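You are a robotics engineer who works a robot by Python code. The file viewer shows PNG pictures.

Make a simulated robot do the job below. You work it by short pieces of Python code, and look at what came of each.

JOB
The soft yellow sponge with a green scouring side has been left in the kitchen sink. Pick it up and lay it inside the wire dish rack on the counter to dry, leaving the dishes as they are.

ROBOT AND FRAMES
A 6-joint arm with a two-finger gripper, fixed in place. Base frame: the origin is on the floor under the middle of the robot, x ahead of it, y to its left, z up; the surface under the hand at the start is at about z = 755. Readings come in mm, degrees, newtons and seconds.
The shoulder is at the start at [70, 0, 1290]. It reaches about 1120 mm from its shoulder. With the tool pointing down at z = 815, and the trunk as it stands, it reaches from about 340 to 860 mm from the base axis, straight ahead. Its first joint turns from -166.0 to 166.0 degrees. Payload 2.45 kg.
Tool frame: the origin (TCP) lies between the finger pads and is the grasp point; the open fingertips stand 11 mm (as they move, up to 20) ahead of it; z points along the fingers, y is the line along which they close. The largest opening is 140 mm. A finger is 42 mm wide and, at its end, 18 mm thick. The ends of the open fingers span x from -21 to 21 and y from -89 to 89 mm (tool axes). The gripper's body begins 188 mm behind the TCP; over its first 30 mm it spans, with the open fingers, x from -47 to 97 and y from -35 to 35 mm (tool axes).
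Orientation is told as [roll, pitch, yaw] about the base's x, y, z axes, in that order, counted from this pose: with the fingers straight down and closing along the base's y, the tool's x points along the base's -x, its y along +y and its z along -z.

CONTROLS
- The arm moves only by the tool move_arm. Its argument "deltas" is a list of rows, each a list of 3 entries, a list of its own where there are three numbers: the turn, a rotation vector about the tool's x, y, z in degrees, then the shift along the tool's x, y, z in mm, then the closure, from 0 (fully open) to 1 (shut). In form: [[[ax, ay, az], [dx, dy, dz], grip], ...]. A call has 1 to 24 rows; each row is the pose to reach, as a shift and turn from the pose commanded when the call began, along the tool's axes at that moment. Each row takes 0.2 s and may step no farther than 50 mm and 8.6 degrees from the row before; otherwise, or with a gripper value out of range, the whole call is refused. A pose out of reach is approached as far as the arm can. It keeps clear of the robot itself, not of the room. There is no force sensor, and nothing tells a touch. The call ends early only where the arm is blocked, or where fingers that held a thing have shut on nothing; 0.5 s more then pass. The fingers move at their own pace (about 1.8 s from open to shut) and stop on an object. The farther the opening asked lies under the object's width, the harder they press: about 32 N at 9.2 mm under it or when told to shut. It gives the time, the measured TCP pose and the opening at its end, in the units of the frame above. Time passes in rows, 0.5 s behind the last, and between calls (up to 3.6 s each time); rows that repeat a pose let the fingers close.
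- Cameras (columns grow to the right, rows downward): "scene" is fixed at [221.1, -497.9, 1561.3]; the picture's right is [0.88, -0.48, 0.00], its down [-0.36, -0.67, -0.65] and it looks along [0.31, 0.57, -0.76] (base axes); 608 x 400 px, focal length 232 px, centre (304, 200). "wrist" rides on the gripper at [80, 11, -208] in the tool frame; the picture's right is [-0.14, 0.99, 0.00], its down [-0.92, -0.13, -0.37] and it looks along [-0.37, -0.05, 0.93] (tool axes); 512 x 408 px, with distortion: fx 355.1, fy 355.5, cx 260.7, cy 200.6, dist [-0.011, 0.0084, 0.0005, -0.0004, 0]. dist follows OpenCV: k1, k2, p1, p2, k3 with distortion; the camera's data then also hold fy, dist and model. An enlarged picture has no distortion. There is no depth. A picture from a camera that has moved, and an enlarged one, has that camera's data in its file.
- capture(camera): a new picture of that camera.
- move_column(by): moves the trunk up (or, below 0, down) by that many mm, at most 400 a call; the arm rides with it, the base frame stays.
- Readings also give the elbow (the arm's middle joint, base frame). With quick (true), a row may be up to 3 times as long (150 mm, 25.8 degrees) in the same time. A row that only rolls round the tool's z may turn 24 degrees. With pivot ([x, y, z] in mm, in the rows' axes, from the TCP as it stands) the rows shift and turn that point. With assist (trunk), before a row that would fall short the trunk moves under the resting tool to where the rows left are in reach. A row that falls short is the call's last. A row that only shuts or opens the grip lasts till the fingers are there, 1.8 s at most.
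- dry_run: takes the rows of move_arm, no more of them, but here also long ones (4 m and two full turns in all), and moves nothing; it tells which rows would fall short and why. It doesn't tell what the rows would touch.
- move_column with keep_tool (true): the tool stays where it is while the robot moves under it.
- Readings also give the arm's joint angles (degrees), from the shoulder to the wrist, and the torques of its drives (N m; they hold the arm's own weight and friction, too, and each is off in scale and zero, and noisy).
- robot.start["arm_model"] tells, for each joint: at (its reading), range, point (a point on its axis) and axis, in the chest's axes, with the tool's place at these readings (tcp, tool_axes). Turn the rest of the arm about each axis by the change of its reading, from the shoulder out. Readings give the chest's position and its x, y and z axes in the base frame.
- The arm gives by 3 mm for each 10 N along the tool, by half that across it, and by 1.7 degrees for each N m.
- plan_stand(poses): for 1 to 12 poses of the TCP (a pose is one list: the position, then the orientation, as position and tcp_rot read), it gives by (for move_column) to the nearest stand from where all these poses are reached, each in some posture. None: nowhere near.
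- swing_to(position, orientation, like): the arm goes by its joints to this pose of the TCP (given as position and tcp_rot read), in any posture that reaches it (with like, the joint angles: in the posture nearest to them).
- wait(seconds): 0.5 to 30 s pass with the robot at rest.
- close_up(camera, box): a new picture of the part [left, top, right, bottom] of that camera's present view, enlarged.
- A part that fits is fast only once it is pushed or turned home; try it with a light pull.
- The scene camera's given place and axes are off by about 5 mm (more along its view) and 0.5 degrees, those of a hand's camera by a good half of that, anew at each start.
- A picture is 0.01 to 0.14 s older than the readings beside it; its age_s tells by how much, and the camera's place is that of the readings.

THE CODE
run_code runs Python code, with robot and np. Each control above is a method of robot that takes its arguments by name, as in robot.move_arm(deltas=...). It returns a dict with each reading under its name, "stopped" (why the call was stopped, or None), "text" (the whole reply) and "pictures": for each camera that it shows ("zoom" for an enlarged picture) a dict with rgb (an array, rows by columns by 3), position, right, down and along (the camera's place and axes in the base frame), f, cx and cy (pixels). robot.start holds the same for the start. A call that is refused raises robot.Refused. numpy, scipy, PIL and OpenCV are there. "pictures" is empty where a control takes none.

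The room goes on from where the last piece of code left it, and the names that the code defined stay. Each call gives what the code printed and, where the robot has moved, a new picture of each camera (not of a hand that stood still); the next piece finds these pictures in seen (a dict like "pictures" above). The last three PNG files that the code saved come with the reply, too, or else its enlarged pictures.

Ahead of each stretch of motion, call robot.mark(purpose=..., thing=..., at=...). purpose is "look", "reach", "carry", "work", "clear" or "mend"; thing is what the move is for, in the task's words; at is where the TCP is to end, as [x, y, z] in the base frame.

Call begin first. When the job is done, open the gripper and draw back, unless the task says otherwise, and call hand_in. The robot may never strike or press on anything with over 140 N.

Request:
begin()

```text
The code runs in /workdir/runs/start0.
clock: 0.0
position: [619.4, 215.3, 1197.5]
tcp_rot: [-0.1, 0.1, -0.1]
width: 140.1
joint angles: [-21.3, 27.1, 0.0, 87.8, 0.0, 65.1, 21.3]
joint torques: [1.17, -26.09, -2.86, -7.72, 0.05, 0.33, 0.19]
elbow: [280.3, 82.1, 1640.2]
trunk travel left (down, up): [-100.0, 130.0]
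chest position: [40.5, 0.1, 1289.5]
chest axes: [[1.0, 0.0, 0.0], [0.0, 1.0, 0.0], [0.0, 0.0, 1.0]]
at 0 s; pictures: scene, wrist
```

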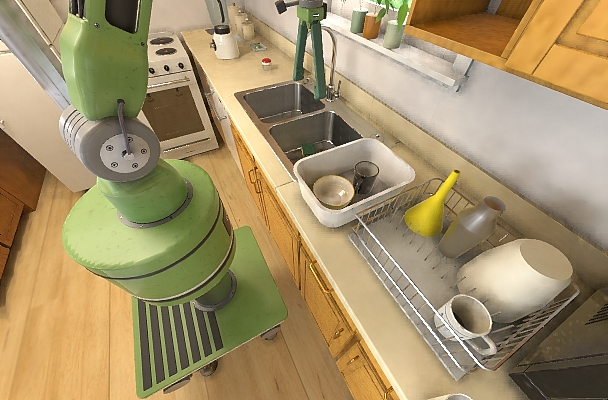

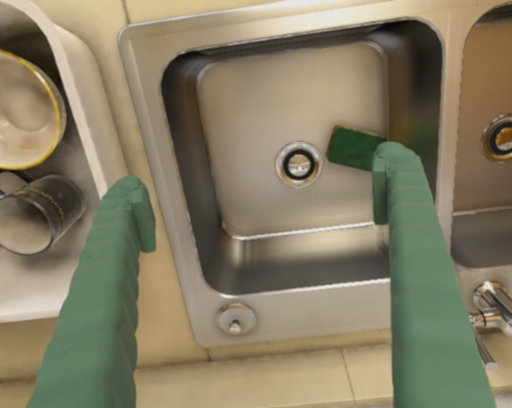

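```python
from PIL import Image
import json
s=robot.start
print({k:v for k,v in s.items() if k not in('pictures',)})
for c,p in s['pictures'].items():
    print(c,{k:v for k,v in p.items() if k!='rgb'})
def save(p,n,scale=1):
    im=Image.fromarray(np.asarray(p['rgb']).astype(np.uint8))
    if scale!=1: im=im.resize((int(im.width*scale),int(im.height*scale)),Image.LANCZOS)
    im.save(n)
z1=robot.close_up(camera='scene',box=[240,70,390,190])['pictures']['zoom']
z2=robot.close_up(camera='scene',box=[340,150,600,390])['pictures']['zoom']
z3=robot.close_up(camera='wrist',box=[300,90,440,210])['pictures']['zoom']
for z in (z1,z2,z3): print({k:(v if k!='rgb' else v.shape) for k,v in z.items()})
```

```text
{'stopped': None, 'text': 'clock: 0.0\nposition: [619.4, 215.3, 1197.5]\ntcp_rot: [-0.1, 0.1, -0.1]\nwidth: 140.1\njoint angles: [-21.3, 27.1, 0.0, 87.8, 0.0, 65.1, 21.3]\njoint torques: [1.17, -26.09, -2.86, -7.72, 0.05, 0.33, 0.19]\nelbow: [280.3, 82.1, 1640.2]\ntrunk travel left (down, up): [-100.0, 130.0]\nchest position: [40.5, 0.1, 1289.5]\nchest axes: [[1.0, 0.0, 0.0], [0.0, 1.0, 0.0], [0.0, 0.0, 1.0]]', 'clock': 0.0, 'position': [619.4, 215.3, 1197.5], 'tcp_rot': [-0.1, 0.1, -0.1], 'width': 140.1, 'joint angles': [-21.3, 27.1, 0.0, 87.8, 0.0, 65.1, 21.3], 'joint torques': [1.17, -26.09, -2.86, -7.72, 0.05, 0.33, 0.19], 'elbow': [280.3, 82.1, 1640.2], 'trunk travel left (down, up)': [-100.0, 130.0], 'chest position': [40.5, 0.1, 1289.5], 'chest axes': [[1.0, 0.0, 0.0], [0.0, 1.0, 0.0], [0.0, 0.0, 1.0]], 'arm_model': {'at': [-21.33, 27.09, 0.0, 87.78, 0.0, 65.14, 21.32], 'range': [[-164.0, 164.0], [-84.0, 118.0], [0.0, 0.0], [2.0, 147.0], [-164.0, 164.0], [-115.0, 115.0], [-172.0, 172.0]], 'point': [[30.0, 0.0, -175.0], [30.0, 0.0, 0.0], [82.9, 20.7, 111.1], [239.7,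 81.9, 352.1], [359.2, 128.5, 336.8], [579.9, 214.7, 227.0], [579.9, 214.7, 157.0]], 'axis': [[0.0, 0.0, -1.0], [-0.3637, 0.9315, 0.0], [0.0, 0.0, 0.0], [-0.3637, 0.9315, 0.0], [0.8452, 0.33, -0.4205], [-0.3637, 0.9315, -0.0001], [0.0, -0.0001, -1.0]], 'slides': [False, False, False, False, False, False, False], 'tcp': [579.9, 214.7, -93.0], 'tool_axes': [[-1.0, -0.0001, 0.0], [-0.0001, 1.0, -0.0001], [0.0, -0.0001, -1.0]]}}
scene {'position': array([ 221.1, -497.9, 1561.3]), 'right': array([ 0.8785, -0.4777,  0.    ]), 'down': array([-0.3649, -0.671 , -0.6455]), 'along': array([ 0.3083,  0.5671, -0.7638]), 'f': 232.3, 'cx': 304.0, 'cy': 200.0, 'age_s': 0.019}
wrist {'position': array([ 541.4,  224.7, 1405.9]), 'right': array([ 1.373e-01,  9.905e-01, -1.000e-04]), 'down': array([ 0.9204, -0.1274,  0.3697]), 'along': array([ 0.3662, -0.0508, -0.9292]), 'f': 355.1, 'cx': 260.7, 'cy': 200.6, 'fy': 355.5, 'dist': array([-0.011 ,  0.0084,  0.0005, -0.0004,  0.    ]), 'model': 'radial', 'age_s': 0.03}
{'position': array([ 221.1, -497.9, 1561.3]), 'right': array([ 0.8785, -0.4777,  0.    ]), 'down': array([-0.3649, -0.671 , -0.6455]), 'along': array([ 0.3083,  0.5671, -0.7638]), 'f': 774.5, 'cx': 267.3, 'cy': 433.3, 'age_s': 0.019, 'rgb': (400, 608, 3)}
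{'position': array([ 221.1, -497.9, 1561.3]), 'right': array([ 0.8785, -0.4777,  0.    ]), 'down': array([-0.3649, -0.671 , -0.6455]), 'along': array([ 0.3083,  0.5671, -0.7638]), 'f': 387.2, 'cx': 101.3, 'cy': 83.3, 'age_s': 0.019, 'rgb': (400, 608, 3)}
{'position': array([ 541.4,  224.7, 1405.9]), 'right': array([ 1.373e-01,  9.905e-01, -1.000e-04]), 'down': array([ 0.9204, -0.1274,  0.3697]), 'along': array([ 0.3662, -0.0508, -0.9292]), 'f': 1208.9, 'cx': -117.4, 'cy': 377.5, 'age_s': 0.03, 'rgb': (410, 512, 3)}
at 0 s; pictures: 002_zoom.png, 003_zoom.png, 004_zoom.png
```

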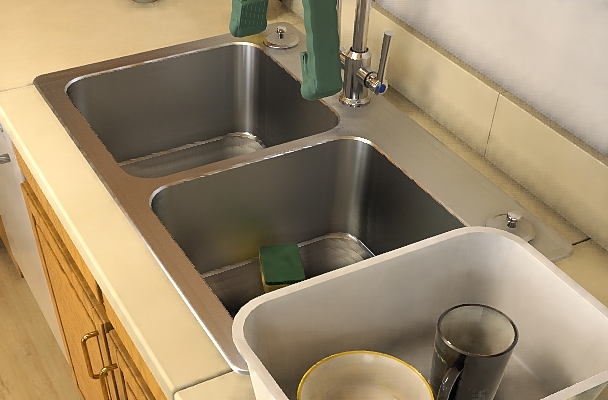

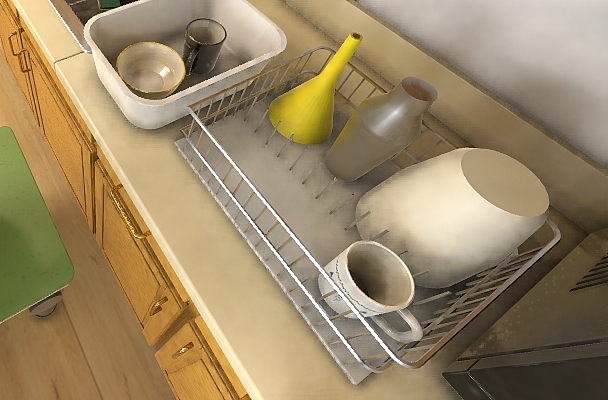

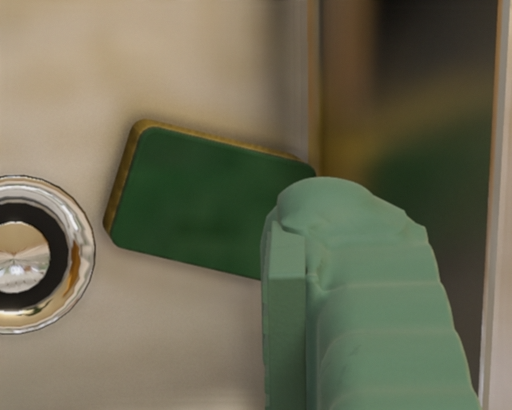

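```python
zs=robot.close_up(camera='scene',box=[282,133,336,169])['pictures']['zoom']
save(zs,'zs.png',2)
zr=robot.close_up(camera='scene',box=[340,170,490,270])['pictures']['zoom']
save(zr,'zr.png',2)
zw=robot.close_up(camera='wrist',box=[100,0,512,360])['pictures']['zoom']
save(zw,'zw.png',2)
for z in (zs,zr,zw): print({k:(v if k!='rgb' else v.shape) for k,v in z.items()})
```

```text
{'position': array([ 221.1, -497.9, 1561.3]), 'right': array([ 0.8785, -0.4777,  0.    ]), 'down': array([-0.3649, -0.671 , -0.6455]), 'along': array([ 0.3083,  0.5671, -0.7638]), 'f': 2581.6, 'cx': 248.4, 'cy': 744.4, 'age_s': 0.019, 'rgb': (400, 608, 3)}
{'position': array([ 221.1, -497.9, 1561.3]), 'right': array([ 0.8785, -0.4777,  0.    ]), 'down': array([-0.3649, -0.671 , -0.6455]), 'along': array([ 0.3083,  0.5671, -0.7638]), 'f': 929.4, 'cx': -140.0, 'cy': 120.0, 'age_s': 0.019, 'rgb': (400, 608, 3)}
{'position': array([ 541.4,  224.7, 1405.9]), 'right': array([ 1.373e-01,  9.905e-01, -1.000e-04]), 'down': array([ 0.9204, -0.1274,  0.3697]), 'along': array([ 0.3662, -0.0508, -0.9292]), 'f': 402.9, 'cx': 215.2, 'cy': 228.4, 'age_s': 0.03, 'rgb': (410, 512, 3)}
at 0 s; pictures: zs.png, zr.png, zw.png
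```

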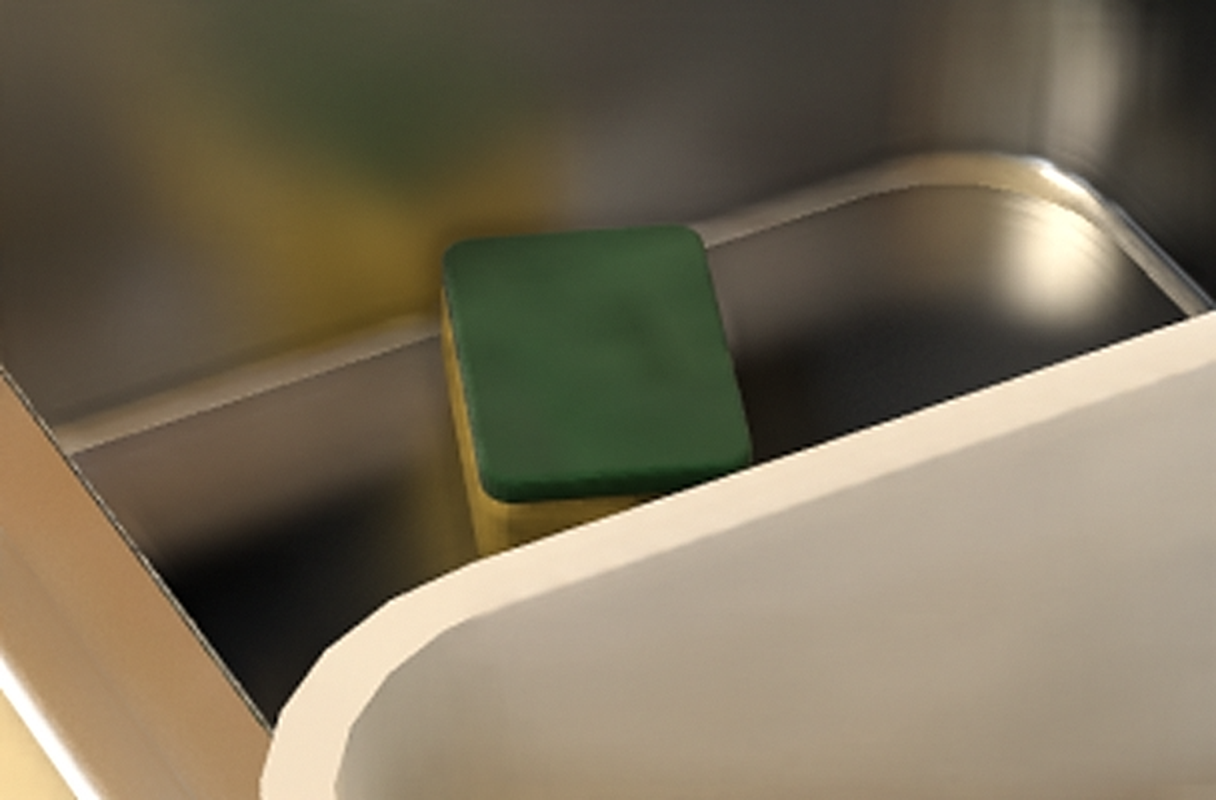

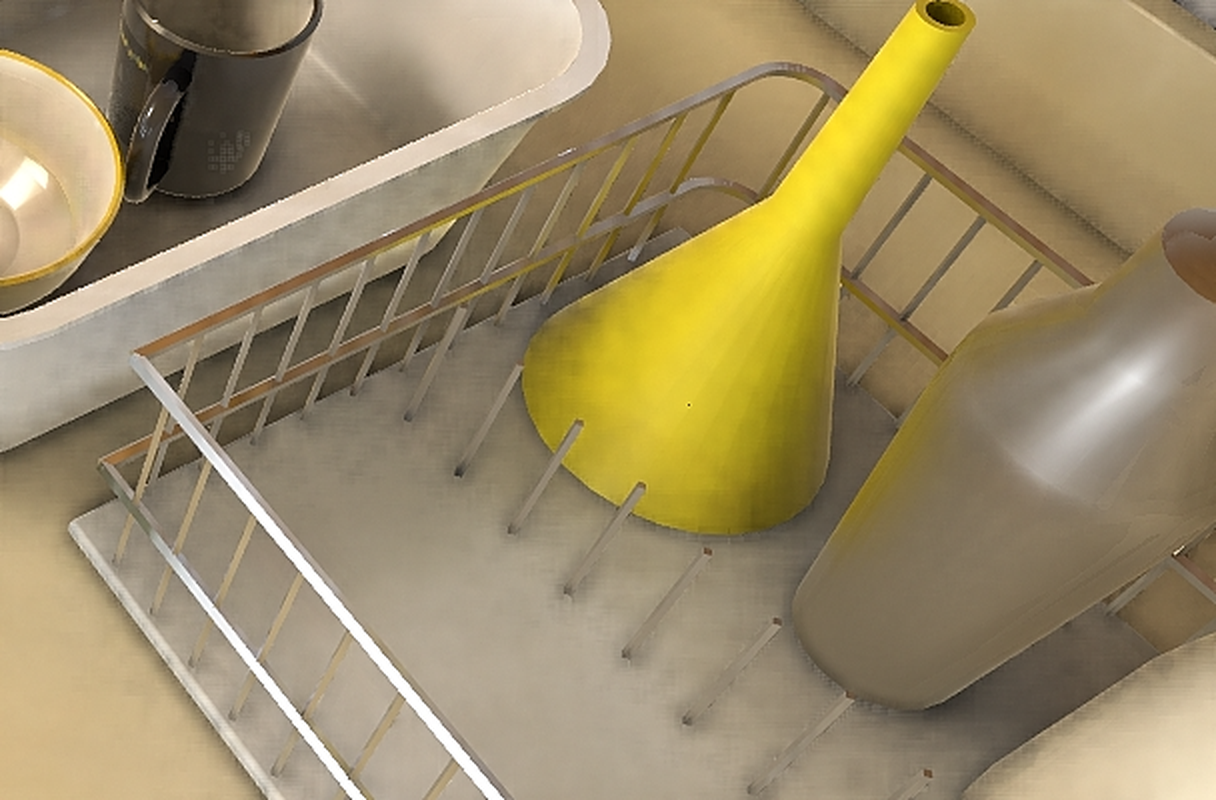

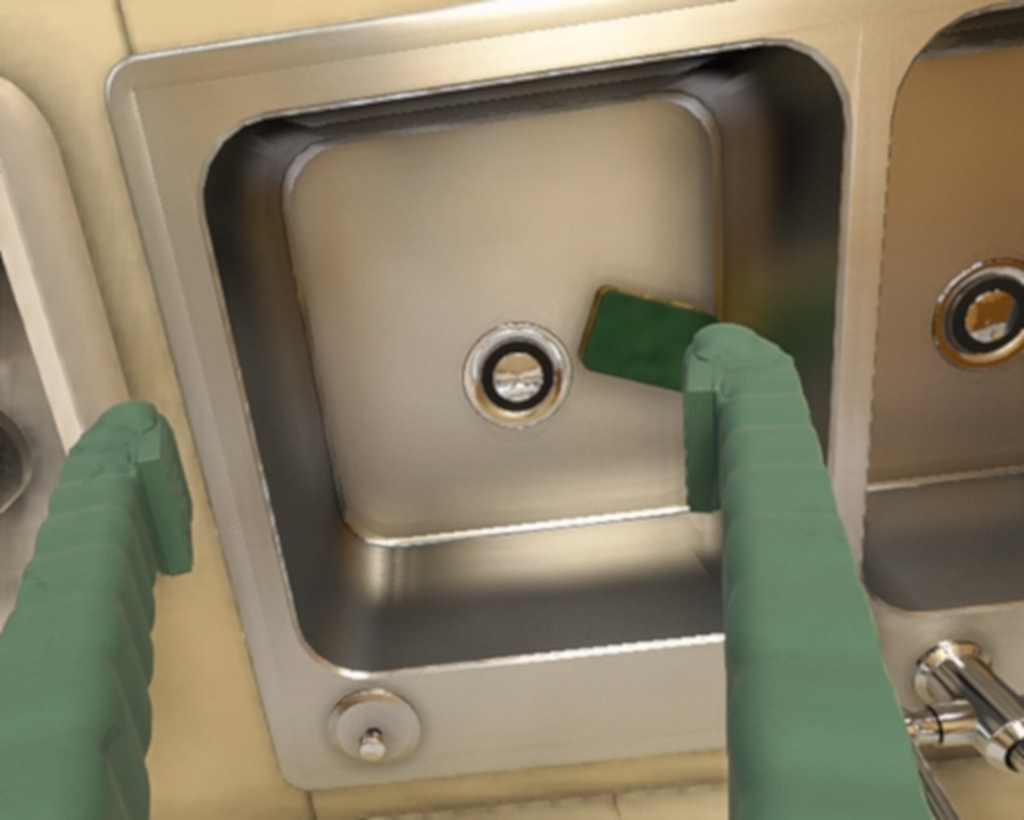

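```python
import cv2
def ray(p,u,v):
    if 'dist' in p:
        K=np.array([[p['f'],0,p['cx']],[0,p.get('fy',p['f']),p['cy']],[0,0,1]])
        x,y=cv2.undistortPoints(np.array([[[u,v]]],float),K,np.array(p['dist']))[0,0]
    else:
        x=(u-p['cx'])/p['f'];y=(v-p['cy'])/p['f']
    d=x*np.array(p['right'])+y*np.array(p['down'])+np.array(p['along'])
    return np.array(p['position'],float),d/np.linalg.norm(d)
def tri(*rs):
    A=np.zeros((3,3));b=np.zeros(3)
    for o,d in rs:
        M=np.eye(3)-np.outer(d,d);A+=M;b+=M@o
    X=np.linalg.solve(A,b)
    return X.round(1),[round(float(np.linalg.norm(np.cross(X-o,d))),1) for o,d in rs]
def onz(p,u,v,z):
    o,d=ray(p,u,v);return (o+d*(z-o[2])/d[2]).round(1)
def proj(p,X):
    X=np.array(X,float)-p['position'];z=X@p['along']
    return np.array([p['cx']+p['f']*(X@p['right'])/z,p['cy']+p['f']*(X@p['down'])/z])
print('sponge')
for a,b in [((485,490),(142,123)),((755,455),(105,243)),((443,243),(320,165))]:
    print(tri(ray(zs,a[0]/2,a[1]/2),ray(z3,*b)))
print('knob',tri(ray(z1,513,216),ray(zw,372/2,745/2)))
print('tap base',tri(ray(z1,354,98),ray(zw,950/2,675/2)))
print('sink corner front right',tri(ray(z1,236,372),ray(zw,115/2,65/2)))
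print('basin floor corner', onz(zs,1010/2,165/2,755), onz(zs,75/2,445/2,755),onz(zs,800/2,210/2,755))
for pt in [(290,180),(330,145),(670,95),(715,140),(718,300),(345,520),(385,545),(690,512),(518,375)]:
    print('floor',pt,onz(zw,pt[0]/2,pt[1]/2,755))
```

```text
sponge
(array([667.2, 336.9, 798.2]), [4.2, 4.2])
(array([725.7, 313.9, 801.6]), [4.4, 4.4])
(array([701.6, 424.4, 798.5]), [5.3, 5.3])
knob (array([933.2, 128.5, 955.2]), [3.3, 3.3])
tap base (array([945.5, 539.1, 935.4]), [3.7, 3.7])
sink corner front right (array([485.1,  64.4, 935.1]), [1.1, 1.1])
basin floor corner [880.3 434.2 755. ] [616.2 446.5 755. ] [822.2 443.7 755. ]
floor (290, 180) [557.5 114.  755. ]
floor (330, 145) [537.1 148.9 755. ]
floor (670, 95) [537.7 403.5 755. ]
floor (715, 140) [573.4 436.2 755. ]
floor (718, 300) [694.9 437.6 755. ]
floor (345, 520) [847.9 104.8 755. ]
floor (385, 545) [877.7 136.4 755. ]
floor (690, 512) [882.4 411.6 755. ]
floor (518, 375) [735.1 271.7 755. ]
at 0 s; pictures: none, as the robot has not moved
```

```python
zt=robot.close_up(camera='scene',box=[250,0,390,110])['pictures']['zoom']
save(zt,'zt.png',2)
zr2=robot.close_up(camera='scene',box=[340,200,540,390])['pictures']['zoom']
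save(zr2,'zr2.png',2)
for z in (935,945):
  print(z)
  for n,pt in [('tray corner',(70,525)),('wire f1',(120,562)),('f2',(155,612)),('f3',(193,665)),('f5',(275,772)),('peg1',(408,420)),('peg2',(458,473)),('peg4',(567,594)),('peg7',(752,793)),('side',(255,442)),('side',(355,393)),('tray back',(680,228))]:
    print(n,onz(zr,pt[0]/2,pt[1]/2,z))
  print('tray near corner',onz(z2,355,384,z))
for z in (1000,1020,1040,1060):
    print(z,'rail corner',onz(zr,137/2,358/2,z),onz(zr,500/2,795/2,z),'peg4 top',onz(zr,641/2,487/2,z))
```

```text
935
tray corner [ 524.4 -226.2  935. ]
wire f1 [ 531.6 -248.9  935. ]
f2 [ 530.3 -272.7  935. ]
f3 [ 529.2 -297.2  935. ]
f5 [ 528.9 -344.4  935. ]
peg1 [ 674.4 -251.3  935. ]
peg2 [ 674.4 -280.4  935. ]
peg4 [ 672.5 -341.4  935. ]
peg7 [ 671.6 -430.9  935. ]
side [ 612.7 -230.   935. ]
side [ 664.5 -230.6  935. ]
tray back [ 851.3 -230.2  935. ]
tray near corner [ 518.4 -630.1  935. ]
945
tray corner [ 519.5 -230.5  945. ]
wire f1 [ 526.7 -252.9  945. ]
f2 [ 525.4 -276.3  945. ]
f3 [ 524.3 -300.4  945. ]
f5 [ 524.  -346.9  945. ]
peg1 [ 667.2 -255.3  945. ]
peg2 [ 667.1 -283.9  945. ]
peg4 [ 665.3 -343.9  945. ]
peg7 [ 664.4 -432.   945. ]
side [ 606.5 -234.3  945. ]
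side [ 657.4 -234.9  945. ]
tray back [ 841.2 -234.5  945. ]
tray near corner [ 513.7 -628.   945. ]
1000 rail corner [ 557.4 -206.8 1000. ] [ 554.4 -400.3 1000. ] peg4 top [ 680.3 -338.5 1000. ]
1020 rail corner [ 545.4 -217.2 1020. ] [ 542.5 -403.8 1020. ] peg4 top [ 664.  -344.2 1020. ]
1040 rail corner [ 533.5 -227.6 1040. ] [ 530.6 -407.3 1040. ] peg4 top [ 647.6 -349.9 1040. ]
1060 rail corner [ 521.5 -237.9 1060. ] [ 518.8 -410.7 1060. ] peg4 top [ 631.2 -355.6 1060. ]
at 0 s; pictures: zt.png, zr2.png
```

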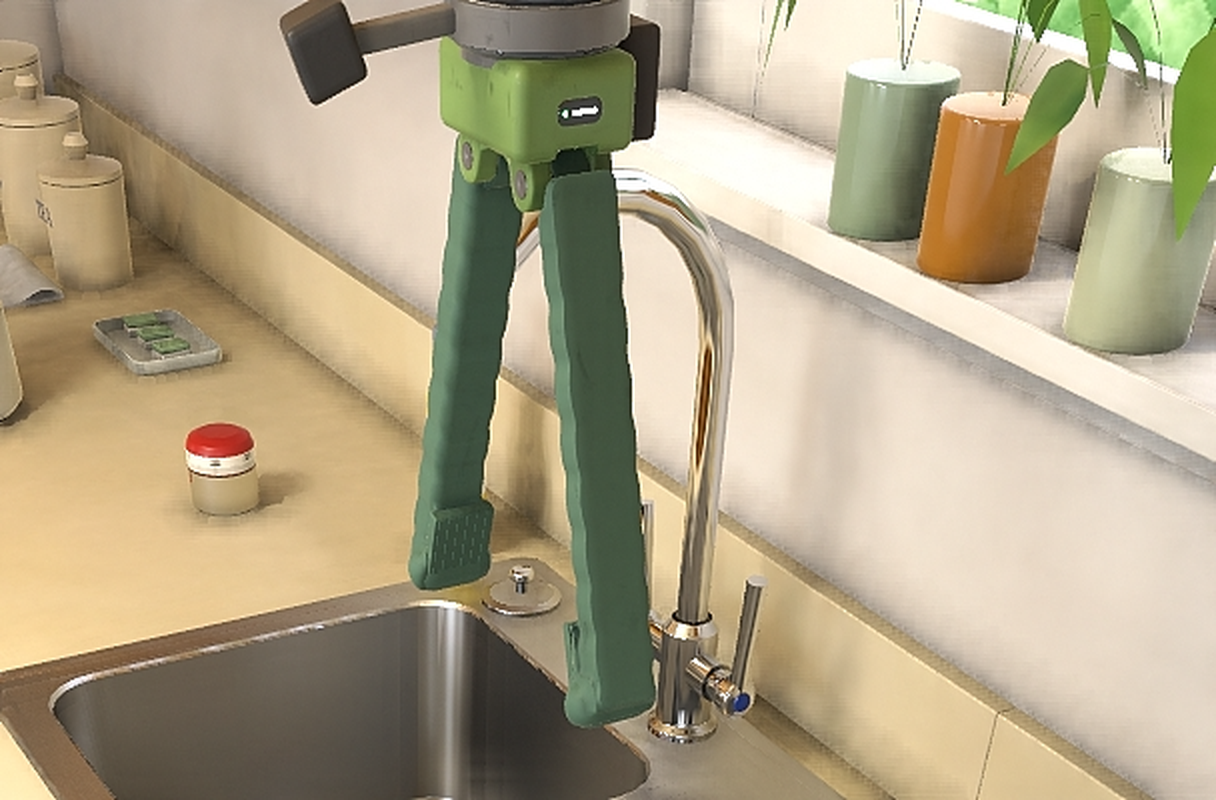

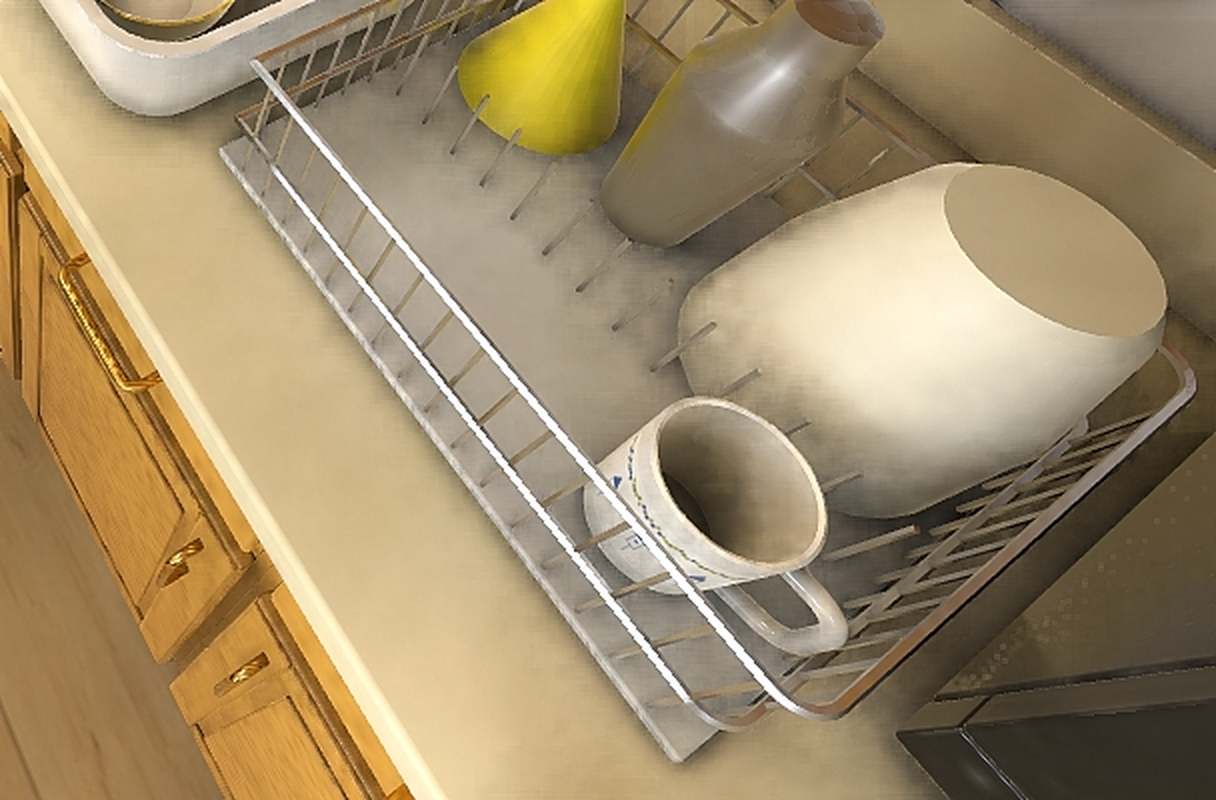

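```python
from scipy.optimize import least_squares
from scipy.spatial.transform import Rotation as Rot, Slerp
pts=np.array([(695,610),(703,500),(712,380),(716,310),(708,255),(680,210),(635,188),(612,190),(535,225),(519,247)])/2
def curve(th,R,z0,bx,by):
    d=np.array([-np.cos(th),np.sin(th),0]);B=np.array([bx,by,0])
    P=[B+[0,0,z] for z in np.linspace(940,z0,200)]
    P+=[B+d*R*(1-np.cos(a))+[0,0,z0+R*np.sin(a)] for a in np.linspace(0,np.pi,300)]
    return np.array(P)
for th in (-60,-45,-30,-15,0,15,30,45):
    def res(q):
        C=np.array([proj(zt,X) for X in curve(np.radians(th),q[0],q[1],q[2],539)])
        return [np.min(np.linalg.norm(C-p,axis=1)) for p in pts]
    r=least_squares(res,[90,1190,945],diff_step=1e-3)
    e=curve(np.radians(th),*r.x,539)[-1]
    print(th,r.x.round(),round(r.cost,1),e.round(),(proj(zt,e)*2).round())
for pt in [(845,110),(835,400),(865,560),(890,130),(205,190),(300,640),(500,85),(550,655)]:
    print('rim',pt,onz(zw,pt[0]/2,pt[1]/2,935))
print(robot.plan_stand(poses=[[713,369,778,0,0,68.5],[713,369,1150,0,0,68.5],[598,-360,1150,0,0,0],[598,-360,965,0,0,0]]))
```

```text
-60 [ 106. 1477.  898.] 6942.8 [ 792.  355. 1477.] [ 710. -240.]
-45 [523. 852. 979.] 214.4 [ 239. -201.  852.] [ 194. 2050.]
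-30 [ 191. 1118.  957.] 53.5 [ 627.  348. 1118.] [406. 685.]
-15 [ 119. 1172.  953.] 10.0 [ 723.  478. 1172.] [450. 469.]
0 [  90. 1192.  951.] 3.2 [ 772.  539. 1192.] [473. 385.]
15 [  75. 1201.  951.] 3.3 [ 805.  578. 1201.] [490. 341.]
30 [  70. 1202.  951.] 4.1 [ 830.  609. 1202.] [501. 318.]
45 [  71. 1197.  952.] 7.5 [ 851.  639. 1197.] [507. 308.]
rim (845, 110) [559.  446.9 935. ]
rim (835, 400) [723.9 449.2 935. ]
rim (865, 560) [839.4 474.1 935. ]
rim (890, 130) [572.5 471.6 935. ]
rim (205, 190) [551.7  96.8 935. ]
rim (300, 640) [849.7  90.9 935. ]
rim (500, 85) [521.4 264.7 935. ]
rim (550, 655) [885.7 261.1 935. ]
{'stopped': None, 'text': 'by: None', 'by': None, 'pictures': {}}
at 0 s; pictures: scene, wrist
```

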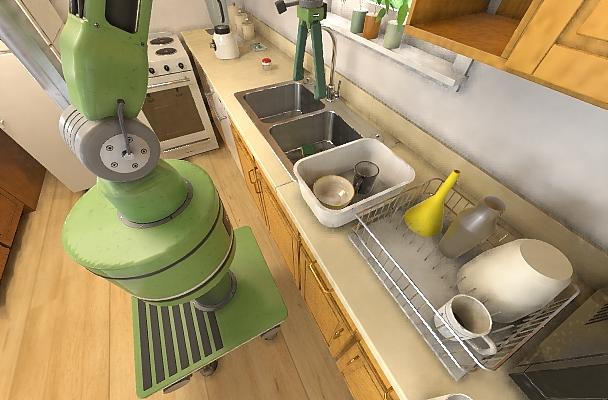

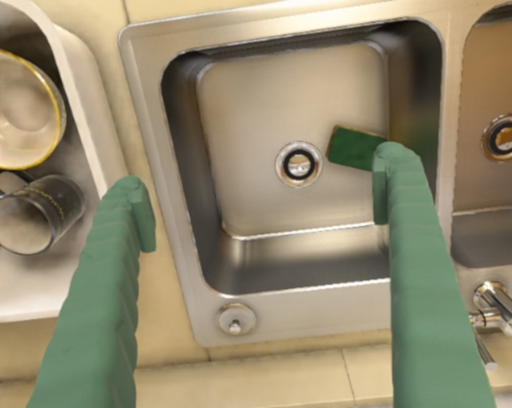

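```python
for p in [[713,369,778,0,0,68.5],[713,369,900,0,0,68.5],[713,369,1000,0,0,68.5],[713,369,1100,0,0,68.5],[713,369,1150,0,0,68.5],[598,-360,1150,0,0,0],[598,-360,965,0,0,0],[620,100,1150,0,0,40]]:
    print(p,robot.plan_stand(poses=[p])['text'])
# tub rim
print('tub', tri(ray(z1,478,335),ray(s['pictures']['wrist'],20,225)))
for z in (1030,1050,1070):
    print(z,[onz(z1,*pt,z) for pt in [(255,297),(450,230)]],[onz(s['pictures']['wrist'],*pt,z) for pt in [(58,40),(100,170)]])
```

```text
[713, 369, 778, 0, 0, 68.5] by: None
[713, 369, 900, 0, 0, 68.5] by: 0.0
[713, 369, 1000, 0, 0, 68.5] by: 0.0
[713, 369, 1100, 0, 0, 68.5] by: 100.0
[713, 369, 1150, 0, 0, 68.5] by: 100.0
[598, -360, 1150, 0, 0, 0] by: 100.0
[598, -360, 965, 0, 0, 0] by: 0.0
[620, 100, 1150, 0, 0, 40] by: 0.0
tub (array([ 685.9,  -86.6, 1023.9]), [2.4, 2.4])
1030 [array([ 514.1,   68.2, 1030. ]), array([ 767.6,   65.7, 1030. ])] [array([ 496.9,   32.7, 1030. ]), array([ 629.2,   33.5, 1030. ])]
1050 [array([ 503.1,   46.9, 1050. ]), array([ 747. ,   44.5, 1050. ])] [array([ 499.2,   42.9, 1050. ]), array([ 624.5,   43.7, 1050. ])]
1070 [array([ 492. ,   25.6, 1070. ]), array([ 726.4,   23.3, 1070. ])] [array([ 501.6,   53.2, 1070. ]), array([ 619.9,   53.9, 1070. ])]
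at 0 s; pictures: scene, wrist
```

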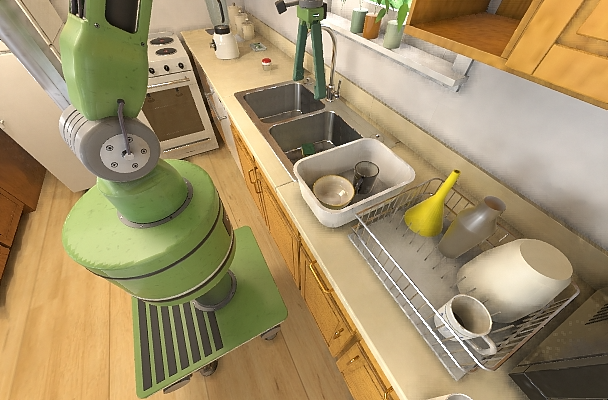

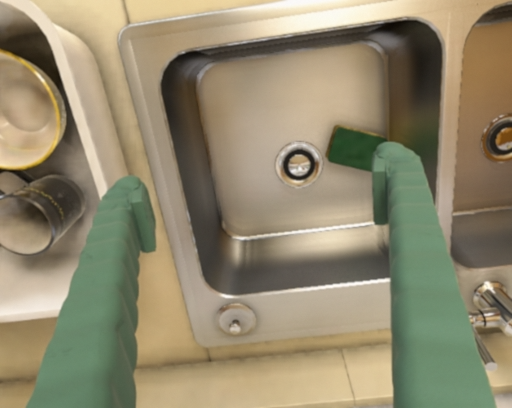

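```python
R0=np.diag([-1.,1,-1])
def Rm(rpy): return Rot.from_euler('xyz',rpy,degrees=True).as_matrix()@R0
cur={'p':np.array(s['position']),'R':Rm(s['tcp_rot'])}
def row(p,R,g,c=None):
    c=c or cur
    return [Rot.from_matrix(c['R'].T@R).as_rotvec(degrees=True).round(3).tolist(),(c['R'].T@(np.array(p,float)-c['p'])).round(2).tolist(),float(g)]
W=[([700,350,1050],[0,0,55]),([713,369,900],[0,0,68.5]),([713,369,820],[0,0,68.5]),([713,369,778],[0,0,68.5]),([700,340,1000],[0,0,68.5]),([640,150,1130],[0,0,45]),([598,-360,1130],[0,0,0]),([598,-360,965],[0,0,0])]
r=robot.dry_run(deltas=[row(p,Rm(o),0.3) for p,o in W]);print(r['text'])
```

```text
every row is in reach
at 0 s; pictures: scene, wrist
```

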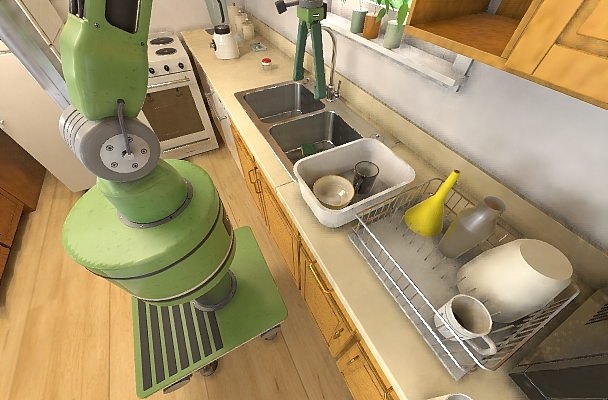

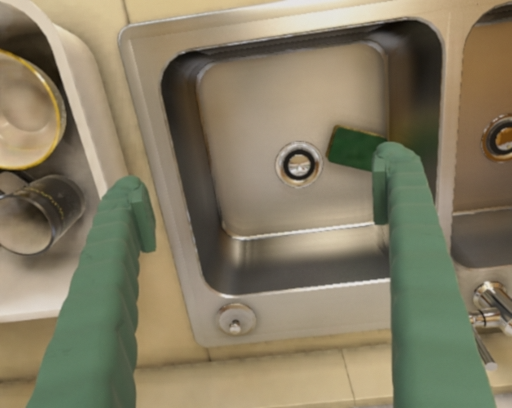

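```python
from scipy.special import comb
def bez(P,n=400):
    P=np.array(P,float);k=len(P)-1;t=np.linspace(0,1,n)[:,None]
    return sum(comb(k,i)*t**i*(1-t)**(k-i)*P[i] for i in range(k+1))
def ease(n,a=2.0):
    i=np.arange(n)+.5;v=np.minimum(1,np.minimum(i/a,(n-i)/a));return np.cumsum(v)/v.sum()
def plan(C,R1,g0,g1,n,rs=(0,1)):
    L=np.r_[0,np.cumsum(np.linalg.norm(np.diff(C,axis=0),axis=1))]
    sl=Slerp([0,1],Rot.from_matrix([cur['R'],R1]));rows=[]
    for u in ease(n):
        p=np.array([np.interp(u*L[-1],L,C[:,k]) for k in range(3)])
        w=float(np.clip((u-rs[0])/(rs[1]-rs[0]),0,1))
        rows.append(row(p,sl(w).as_matrix(),g0+(g1-g0)*w))
    P=np.array([[0,0,0]]+[r[1] for r in rows]);A=np.array([[0,0,0]]+[r[0] for r in rows])
    print('max step',np.linalg.norm(np.diff(P,axis=0),axis=1).max().round(1),np.linalg.norm(np.diff(A,axis=0),axis=1).max().round(1))
    return rows
def go(rows):
    r=robot.move_arm(deltas=rows)
    l=rows[-1]
    cur['p']=cur['p']+cur['R']@np.array(l[1]);cur['R']=cur['R']@Rot.from_rotvec(l[0],degrees=True).as_matrix()
    print(r['text'],r['stopped']);return r
T=np.array([711,366,880.])
rows=plan(bez([cur['p'],[700,345,1110],[711,366,1000],T]),Rm([0,0,68.5]),0,0.25,13,rs=(0,0.85))
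robot.mark(purpose='reach',thing='sponge',at=T.tolist())
r=go(rows)
```

```text
max step 35.0 7.3
clock: 3.0
position: [710.9, 367.8, 877.8]
tcp_rot: [0.2, -0.3, 68.5]
width: 106.4
joint angles: [-29.7, 70.3, 0.0, 55.8, 0.4, 53.9, -39.1]
joint torques: [1.59, -39.3, -2.21, -6.68, -0.08, 0.33, 0.11]
elbow: [419.7, 200.0, 1391.7]
joints allow a turn about the tool's z of: [210.0, -130.0]
trunk travel left (down, up): [-100.0, 130.0]
chest position: [40.6, 0.3, 1289.5]
chest axes: [[1.0, 0.0, -0.0001], [0.0, 1.0, -0.0002], [0.0001, 0.0002, 1.0]] None
at 3 s; pictures: scene, wrist
```

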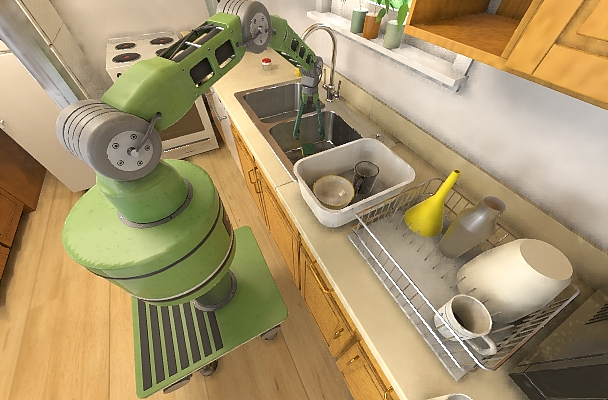

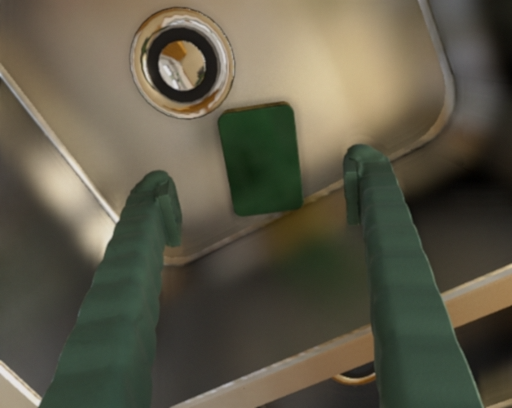

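```python
w1=seen['wrist']
z4=robot.close_up(camera='wrist',box=[110,0,390,230])['pictures']['zoom']
save(z4,'z4.png',2)
z5=robot.close_up(camera='scene',box=[270,95,360,165])['pictures']['zoom']
save(z5,'z5.png',2)
print({k:v for k,v in z4.items() if k!='rgb'})
```

```text
{'position': array([ 672.7,  297.7, 1087.5]), 'right': array([-0.8712,  0.4908,  0.0043]), 'down': array([0.4573, 0.8087, 0.3699]), 'along': array([ 0.1781,  0.3242, -0.9291]), 'f': 630.6, 'cx': 274.8, 'cy': 357.3, 'age_s': 0.032}
at 3 s; pictures: z4.png, z5.png
```

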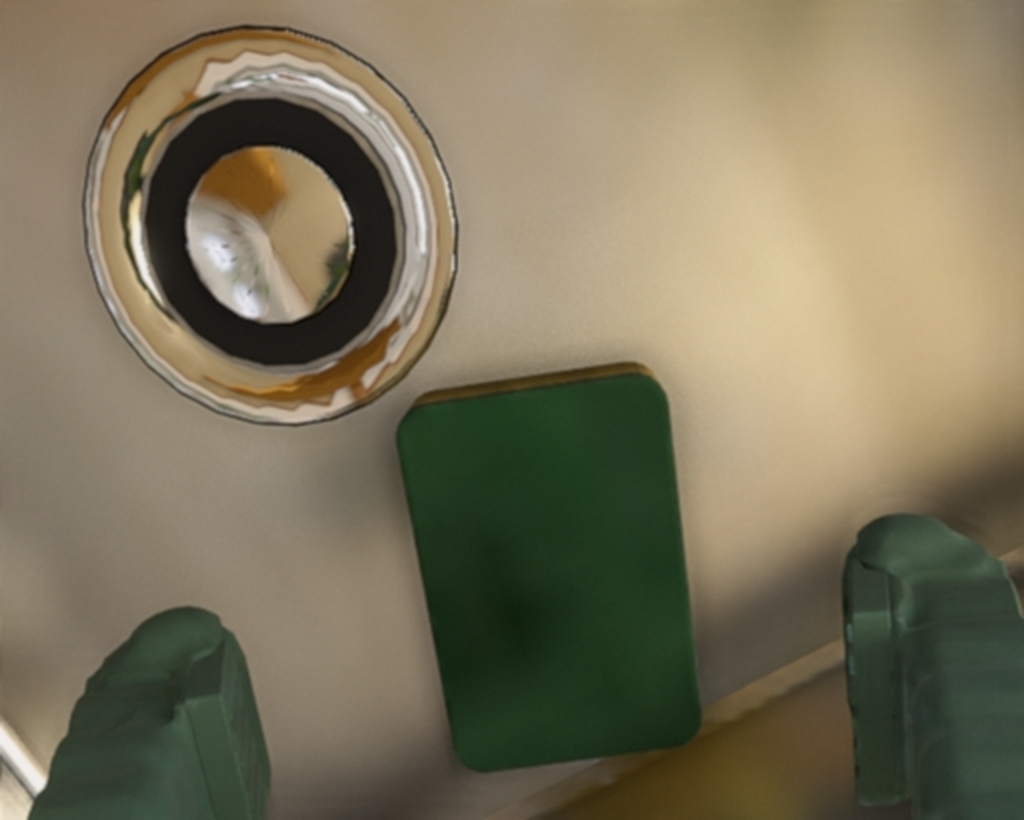

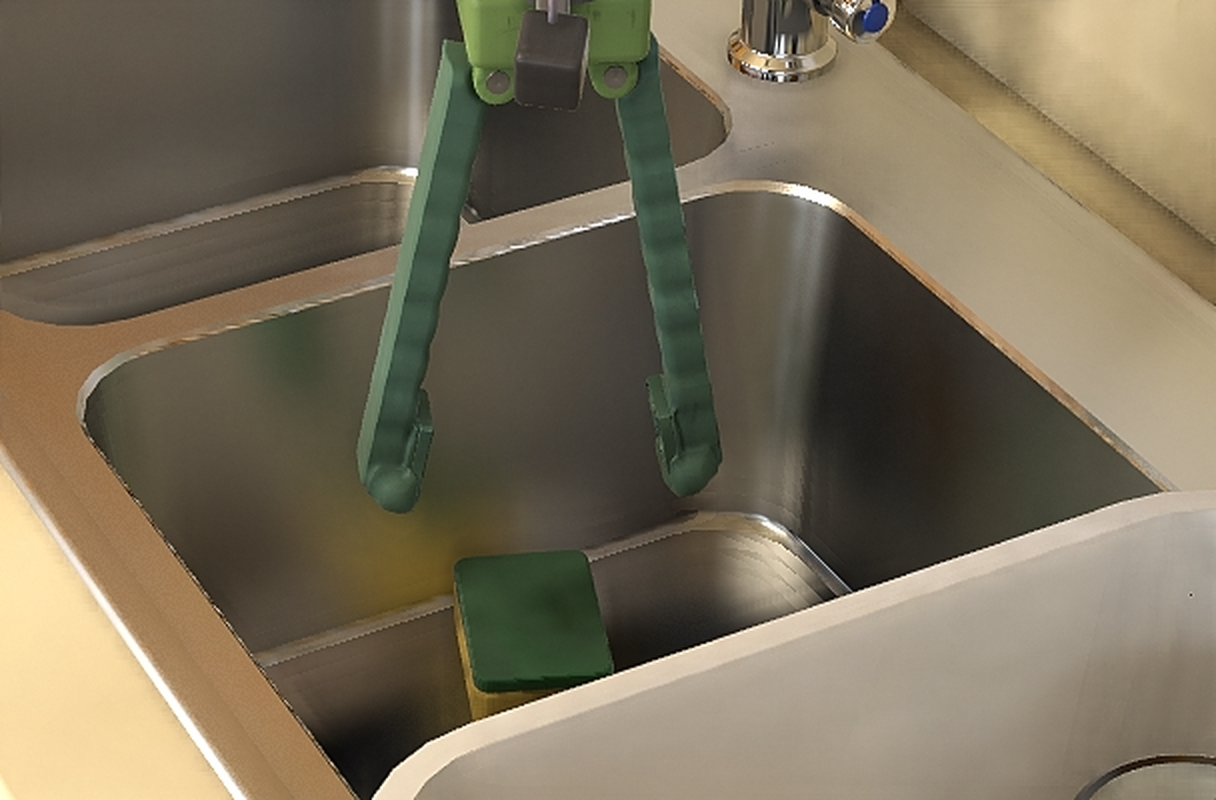

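```python
c4=[(666,371),(394,410),(460,776),(703,742)]
print('ww',tri(ray(z4,666/2,371/2),ray(z3,142,123)),tri(ray(z4,394/2,410/2),ray(z3,105,243)),tri(ray(z4,703/2,742/2),ray(z3,320,165)))
for a,b in zip([(485,490),(755,455),(700,222),(443,243)],c4):
    print('ws',tri(ray(zs,a[0]/2,a[1]/2),ray(z4,b[0]/2,b[1]/2)))
print('drain',tri(ray(z4,270/2,234/2),ray(zw,518/2,376/2)))
# drain diameter consistency
for z in (745,755,765,775):
    print(z,np.linalg.norm(onz(z4,83/2,220/2,z)-onz(z4,458/2,235/2,z)),np.linalg.norm(onz(z3,15,175,z)-onz(z3,15,334,z)))
for z in (785,790,795,800):
    Q=np.array([onz(z4,u/2,v/2,z) for u,v in c4]);ax=(Q[2]+Q[3]-Q[0]-Q[1])/2
    print(z,Q.mean(0),np.linalg.norm(Q[0]-Q[1]),np.linalg.norm(Q[2]-Q[3]),np.linalg.norm(ax),np.degrees(np.arctan2(ax[1],ax[0])), np.linalg.norm(onz(z3,142,123,z)-onz(z3,105,243,z)))
Rc=Rm(r['tcp_rot']);pc=np.array(r['position'])
for sgn in (1,-1):
    X=pc+Rc@np.array([0,sgn*62,15]);print(proj(z5,X)*2,proj(z4,X)*2)
```

```text
ww (array([665. , 340.5, 789.2]), [0.4, 0.4]) (array([723.5, 317. , 793.7]), [0.5, 0.5]) (array([700.1, 430.7, 783.8]), [0.5, 0.5])
ws (array([668.2, 337.6, 798.7]), [3.6, 3.6])
ws (array([726. , 314.9, 801.4]), [4.5, 4.5])
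ws (array([759.4, 398.9, 801.2]), [4.8, 4.8])
ws (array([700.8, 419. , 804.1]), [3.6, 3.6])
drain (array([730.7, 270.4, 772.5]), [0.1, 0.1])
745 94.58652123849363 93.13586849329322
755 91.75641666935338 91.7327640486211
765 89.14908861003572 90.32967397262095
775 86.37129152675675 88.91687128998636
785 [712.225 373.975 785.   ] 64.34485216394557 64.1859797775184 95.10470545667029 68.43911614543778 64.76001852995412
790 [711.55  372.725 790.   ] 63.26784333292861 63.20261070557124 93.50755317085353 68.41477850779455 64.22156958530366
795 [710.95  371.475 795.   ] 62.227405538074606 62.1612419438351 91.98501236614577 68.44149031409601 63.683121782776965
800 [710.25  370.225 800.   ] 61.150388387973436 61.08436788573657 90.36947770126811 68.44583265923309 63.144675151591365
[380.4512512  512.30045838] [880.05515441 624.43074102]
[658.12368008 492.7231028 ] [229.97023143 709.54521333]
at 3 s; pictures: none, as the robot has not moved
```

```python
G=np.array([711.5,370.5,783.])
rows=plan(bez([cur['p'],G]),cur['R'],0.25,0.33,5)
rows.append(row(G,cur['R'],0.62))
robot.mark(purpose='reach',thing='sponge',at=G.tolist())
r=go(rows)
z6=robot.close_up(camera='scene',box=[275,115,345,170])['pictures']['zoom']
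```

```text
max step 32.4 0.0
clock: 5.5
position: [711.3, 369.4, 781.7]
tcp_rot: [0.1, -0.2, 68.6]
width: 54.5
joint angles: [-29.8, 81.3, 0.0, 47.9, 0.2, 50.7, -38.8]
joint torques: [1.99, -39.05, -2.57, -6.39, -0.06, 0.23, 0.12]
elbow: [431.8, 208.5, 1313.8]
joints allow a turn about the tool's z of: [210.0, -130.0]
trunk travel left (down, up): [-100.0, 130.0]
chest position: [40.4, 0.1, 1289.6]
chest axes: [[1.0, 0.0, 0.0001], [0.0, 1.0, 0.0], [-0.0001, 0.0, 1.0]] None
at 6 s; pictures: scene, wrist, 028_zoom.png
```

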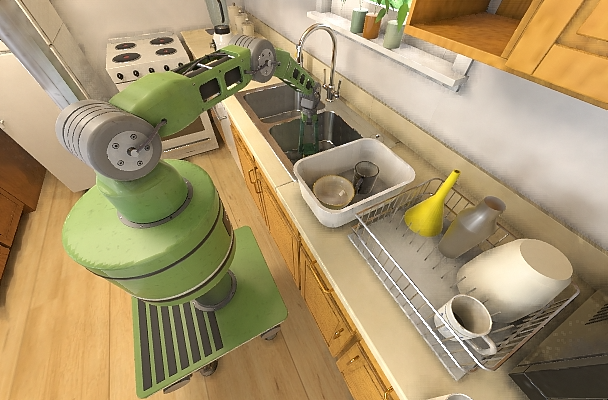

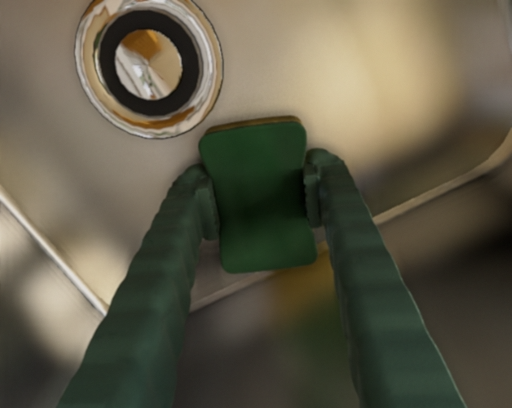

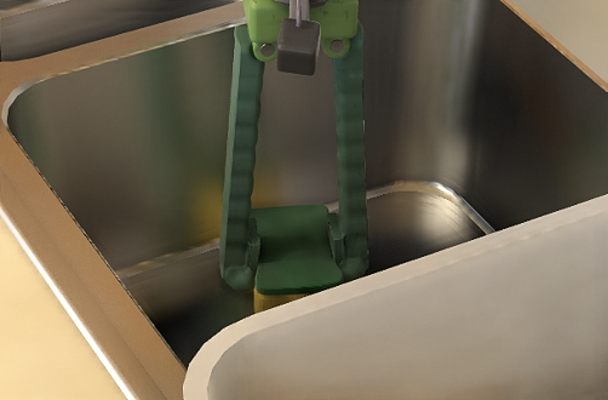

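```python
wg=seen['wrist'];sc=seen['scene']
zc=robot.close_up(camera='scene',box=[380,0,608,150])['pictures']['zoom']
save(zc,'zc.png',2)
def onx(p,u,v,x):
    o,d=ray(p,u,v);return (o+d*(x-o[0])/d[0]).round(1)
print('splash foot',onz(zr,1000/2,160/2,932),onz(z1,485,157,932))
for x in (650,700,750,800):
    print(x,onx(sc,404,33,x),onx(sc,606,108,x))
print('back',onx(sc,487,12,1020),onx(sc,487,12,1050))
print('funnel',onz(zr,680/2,410/2,940),onx(zr,945/2,12/2,760))
print('bottle',onz(zr,890/2,610/2,940),onx(z2,420,88,740))
print('mug',onz(zr2,660/2,520/2,940),onz(zr2,738/2,480/2,1030))
```

```text
splash foot [1015.4 -269.6  932. ] [1029.6  295.   932. ]
650 [ 650.  -116.4 1425.8] [ 650.  -440.9 1424.6]
700 [ 700.  -72. 1410.] [ 700.  -434.3 1408.7]
750 [ 750.   -27.5 1394.2] [ 750.  -427.7 1392.8]
800 [ 800.    17.  1378.4] [ 800.  -421.  1376.9]
back [1020.   -45.4 1412.5] [1050.   -28.4 1406.9]
funnel [ 771.3 -302.3  940. ] [ 760.  -304.4 1165.4]
bottle [ 770.2 -405.4  940. ] [ 740.  -414.1 1171.4]
mug [ 600.1 -551.   940. ] [ 594.9 -549.7 1030. ]
at 6 s; pictures: zc.png
```

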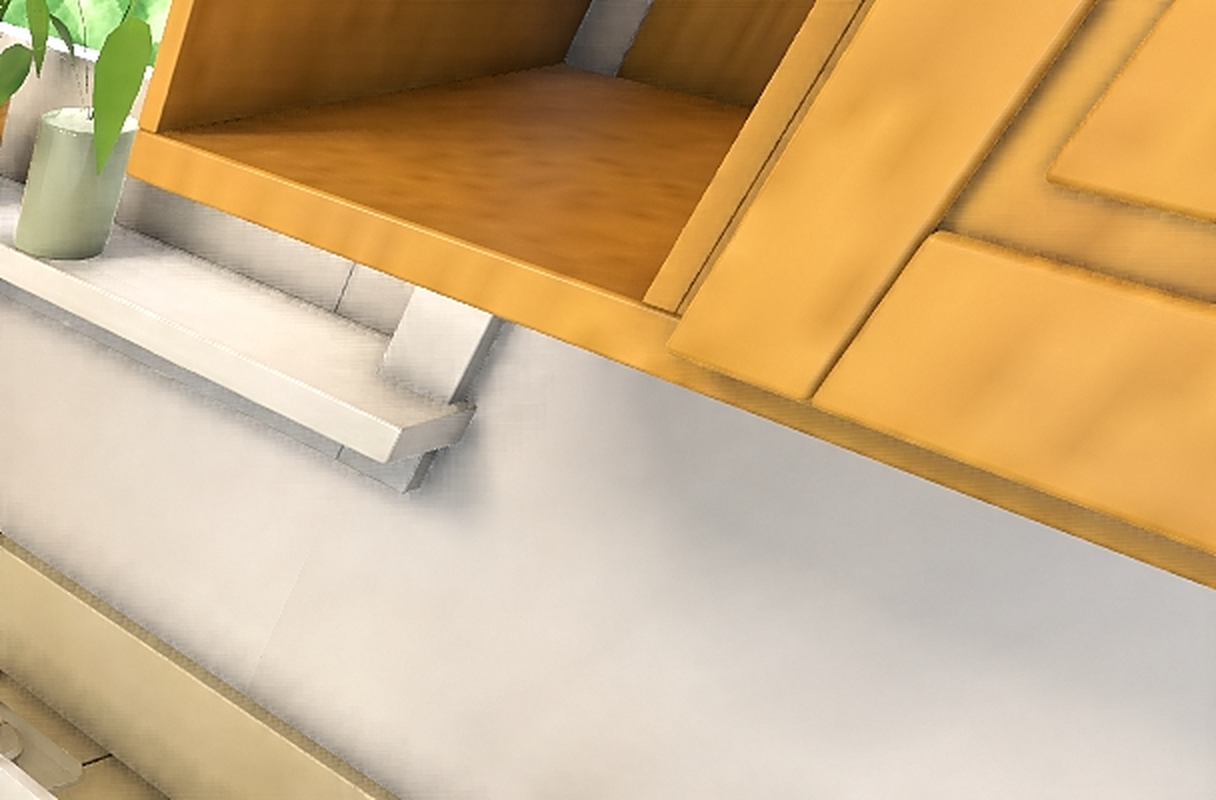

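```python
H=np.array([594,-362,1095.])
C=np.vstack([bez([cur['p'],[711,368,860]],50),bez([[711,368,860],[708,355,1060],[640,290,1128],[600,90,1128]]),bez([[600,90,1128],[570,-60,1128],[585,-300,1150],H])])
rows=plan(C,Rm([0,0,0]),0.65,0.65,24,rs=(0.15,0.9))
print(robot.dry_run(deltas=rows)['text'])
print(np.array([cur['p']+cur['R']@np.array(x[1]) for x in rows]).round())
```

```text
max step 45.5 4.2
every row is in reach
[[ 711.  370.  794.]
 [ 711.  369.  828.]
 [ 711.  367.  874.]
 [ 708.  362.  919.]
 [ 702.  354.  963.]
 [ 693.  340. 1006.]
 [ 681.  320. 1044.]
 [ 665.  291. 1076.]
 [ 649.  256. 1099.]
 [ 634.  216. 1114.]
 [ 620.  173. 1123.]
 [ 609.  129. 1127.]
 [ 599.   85. 1128.]
 [ 592.   40. 1129.]
 [ 587.   -5. 1130.]
 [ 584.  -51. 1131.]
 [ 583.  -96. 1132.]
 [ 582. -141. 1132.]
 [ 583. -187. 1132.]
 [ 584. -232. 1130.]
 [ 586. -278. 1125.]
 [ 590. -322. 1115.]
 [ 593. -353. 1102.]
 [ 594. -362. 1095.]]
at 6 s; pictures: scene, wrist
```

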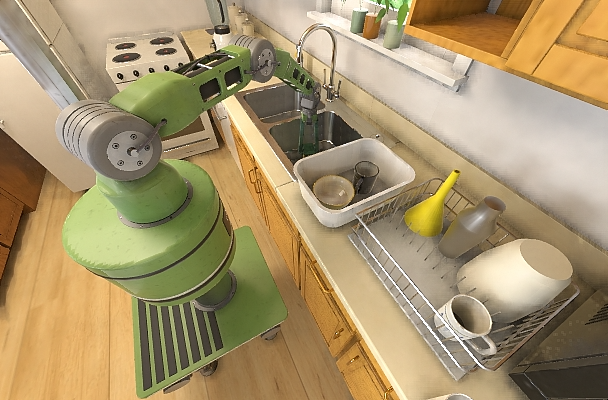

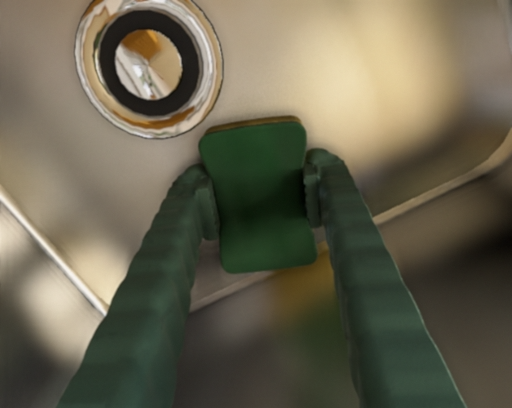

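```python
robot.mark(purpose='carry',thing='sponge',at=H.tolist())
r=go(rows)
z7=robot.close_up(camera='wrist',box=[0,0,512,408])['pictures']['zoom']
save(z7,'z7.png',2)
z8=robot.close_up(camera='scene',box=[340,160,540,330])['pictures']['zoom']
save(z8,'z8.png',2)
```

```text
clock: 10.9
position: [595.5, -362.4, 1093.8]
tcp_rot: [0.3, -0.1, 0.2]
width: 50.0
joint angles: [34.8, 39.0, 0.0, 83.7, 0.4, 57.3, -35.2]
joint torques: [1.75, -30.84, -2.61, -6.89, -0.19, 0.35, 0.2]
elbow: [308.5, -168.6, 1586.6]
joints allow a turn about the tool's z of: [200.0, -130.0]
trunk travel left (down, up): [-100.0, 130.0]
chest position: [40.4, 0.1, 1289.6]
chest axes: [[1.0, -0.0001, 0.0001], [0.0001, 1.0, 0.0], [-0.0001, 0.0, 1.0]] None
at 11 s; pictures: scene, wrist, z7.png, z8.png
```

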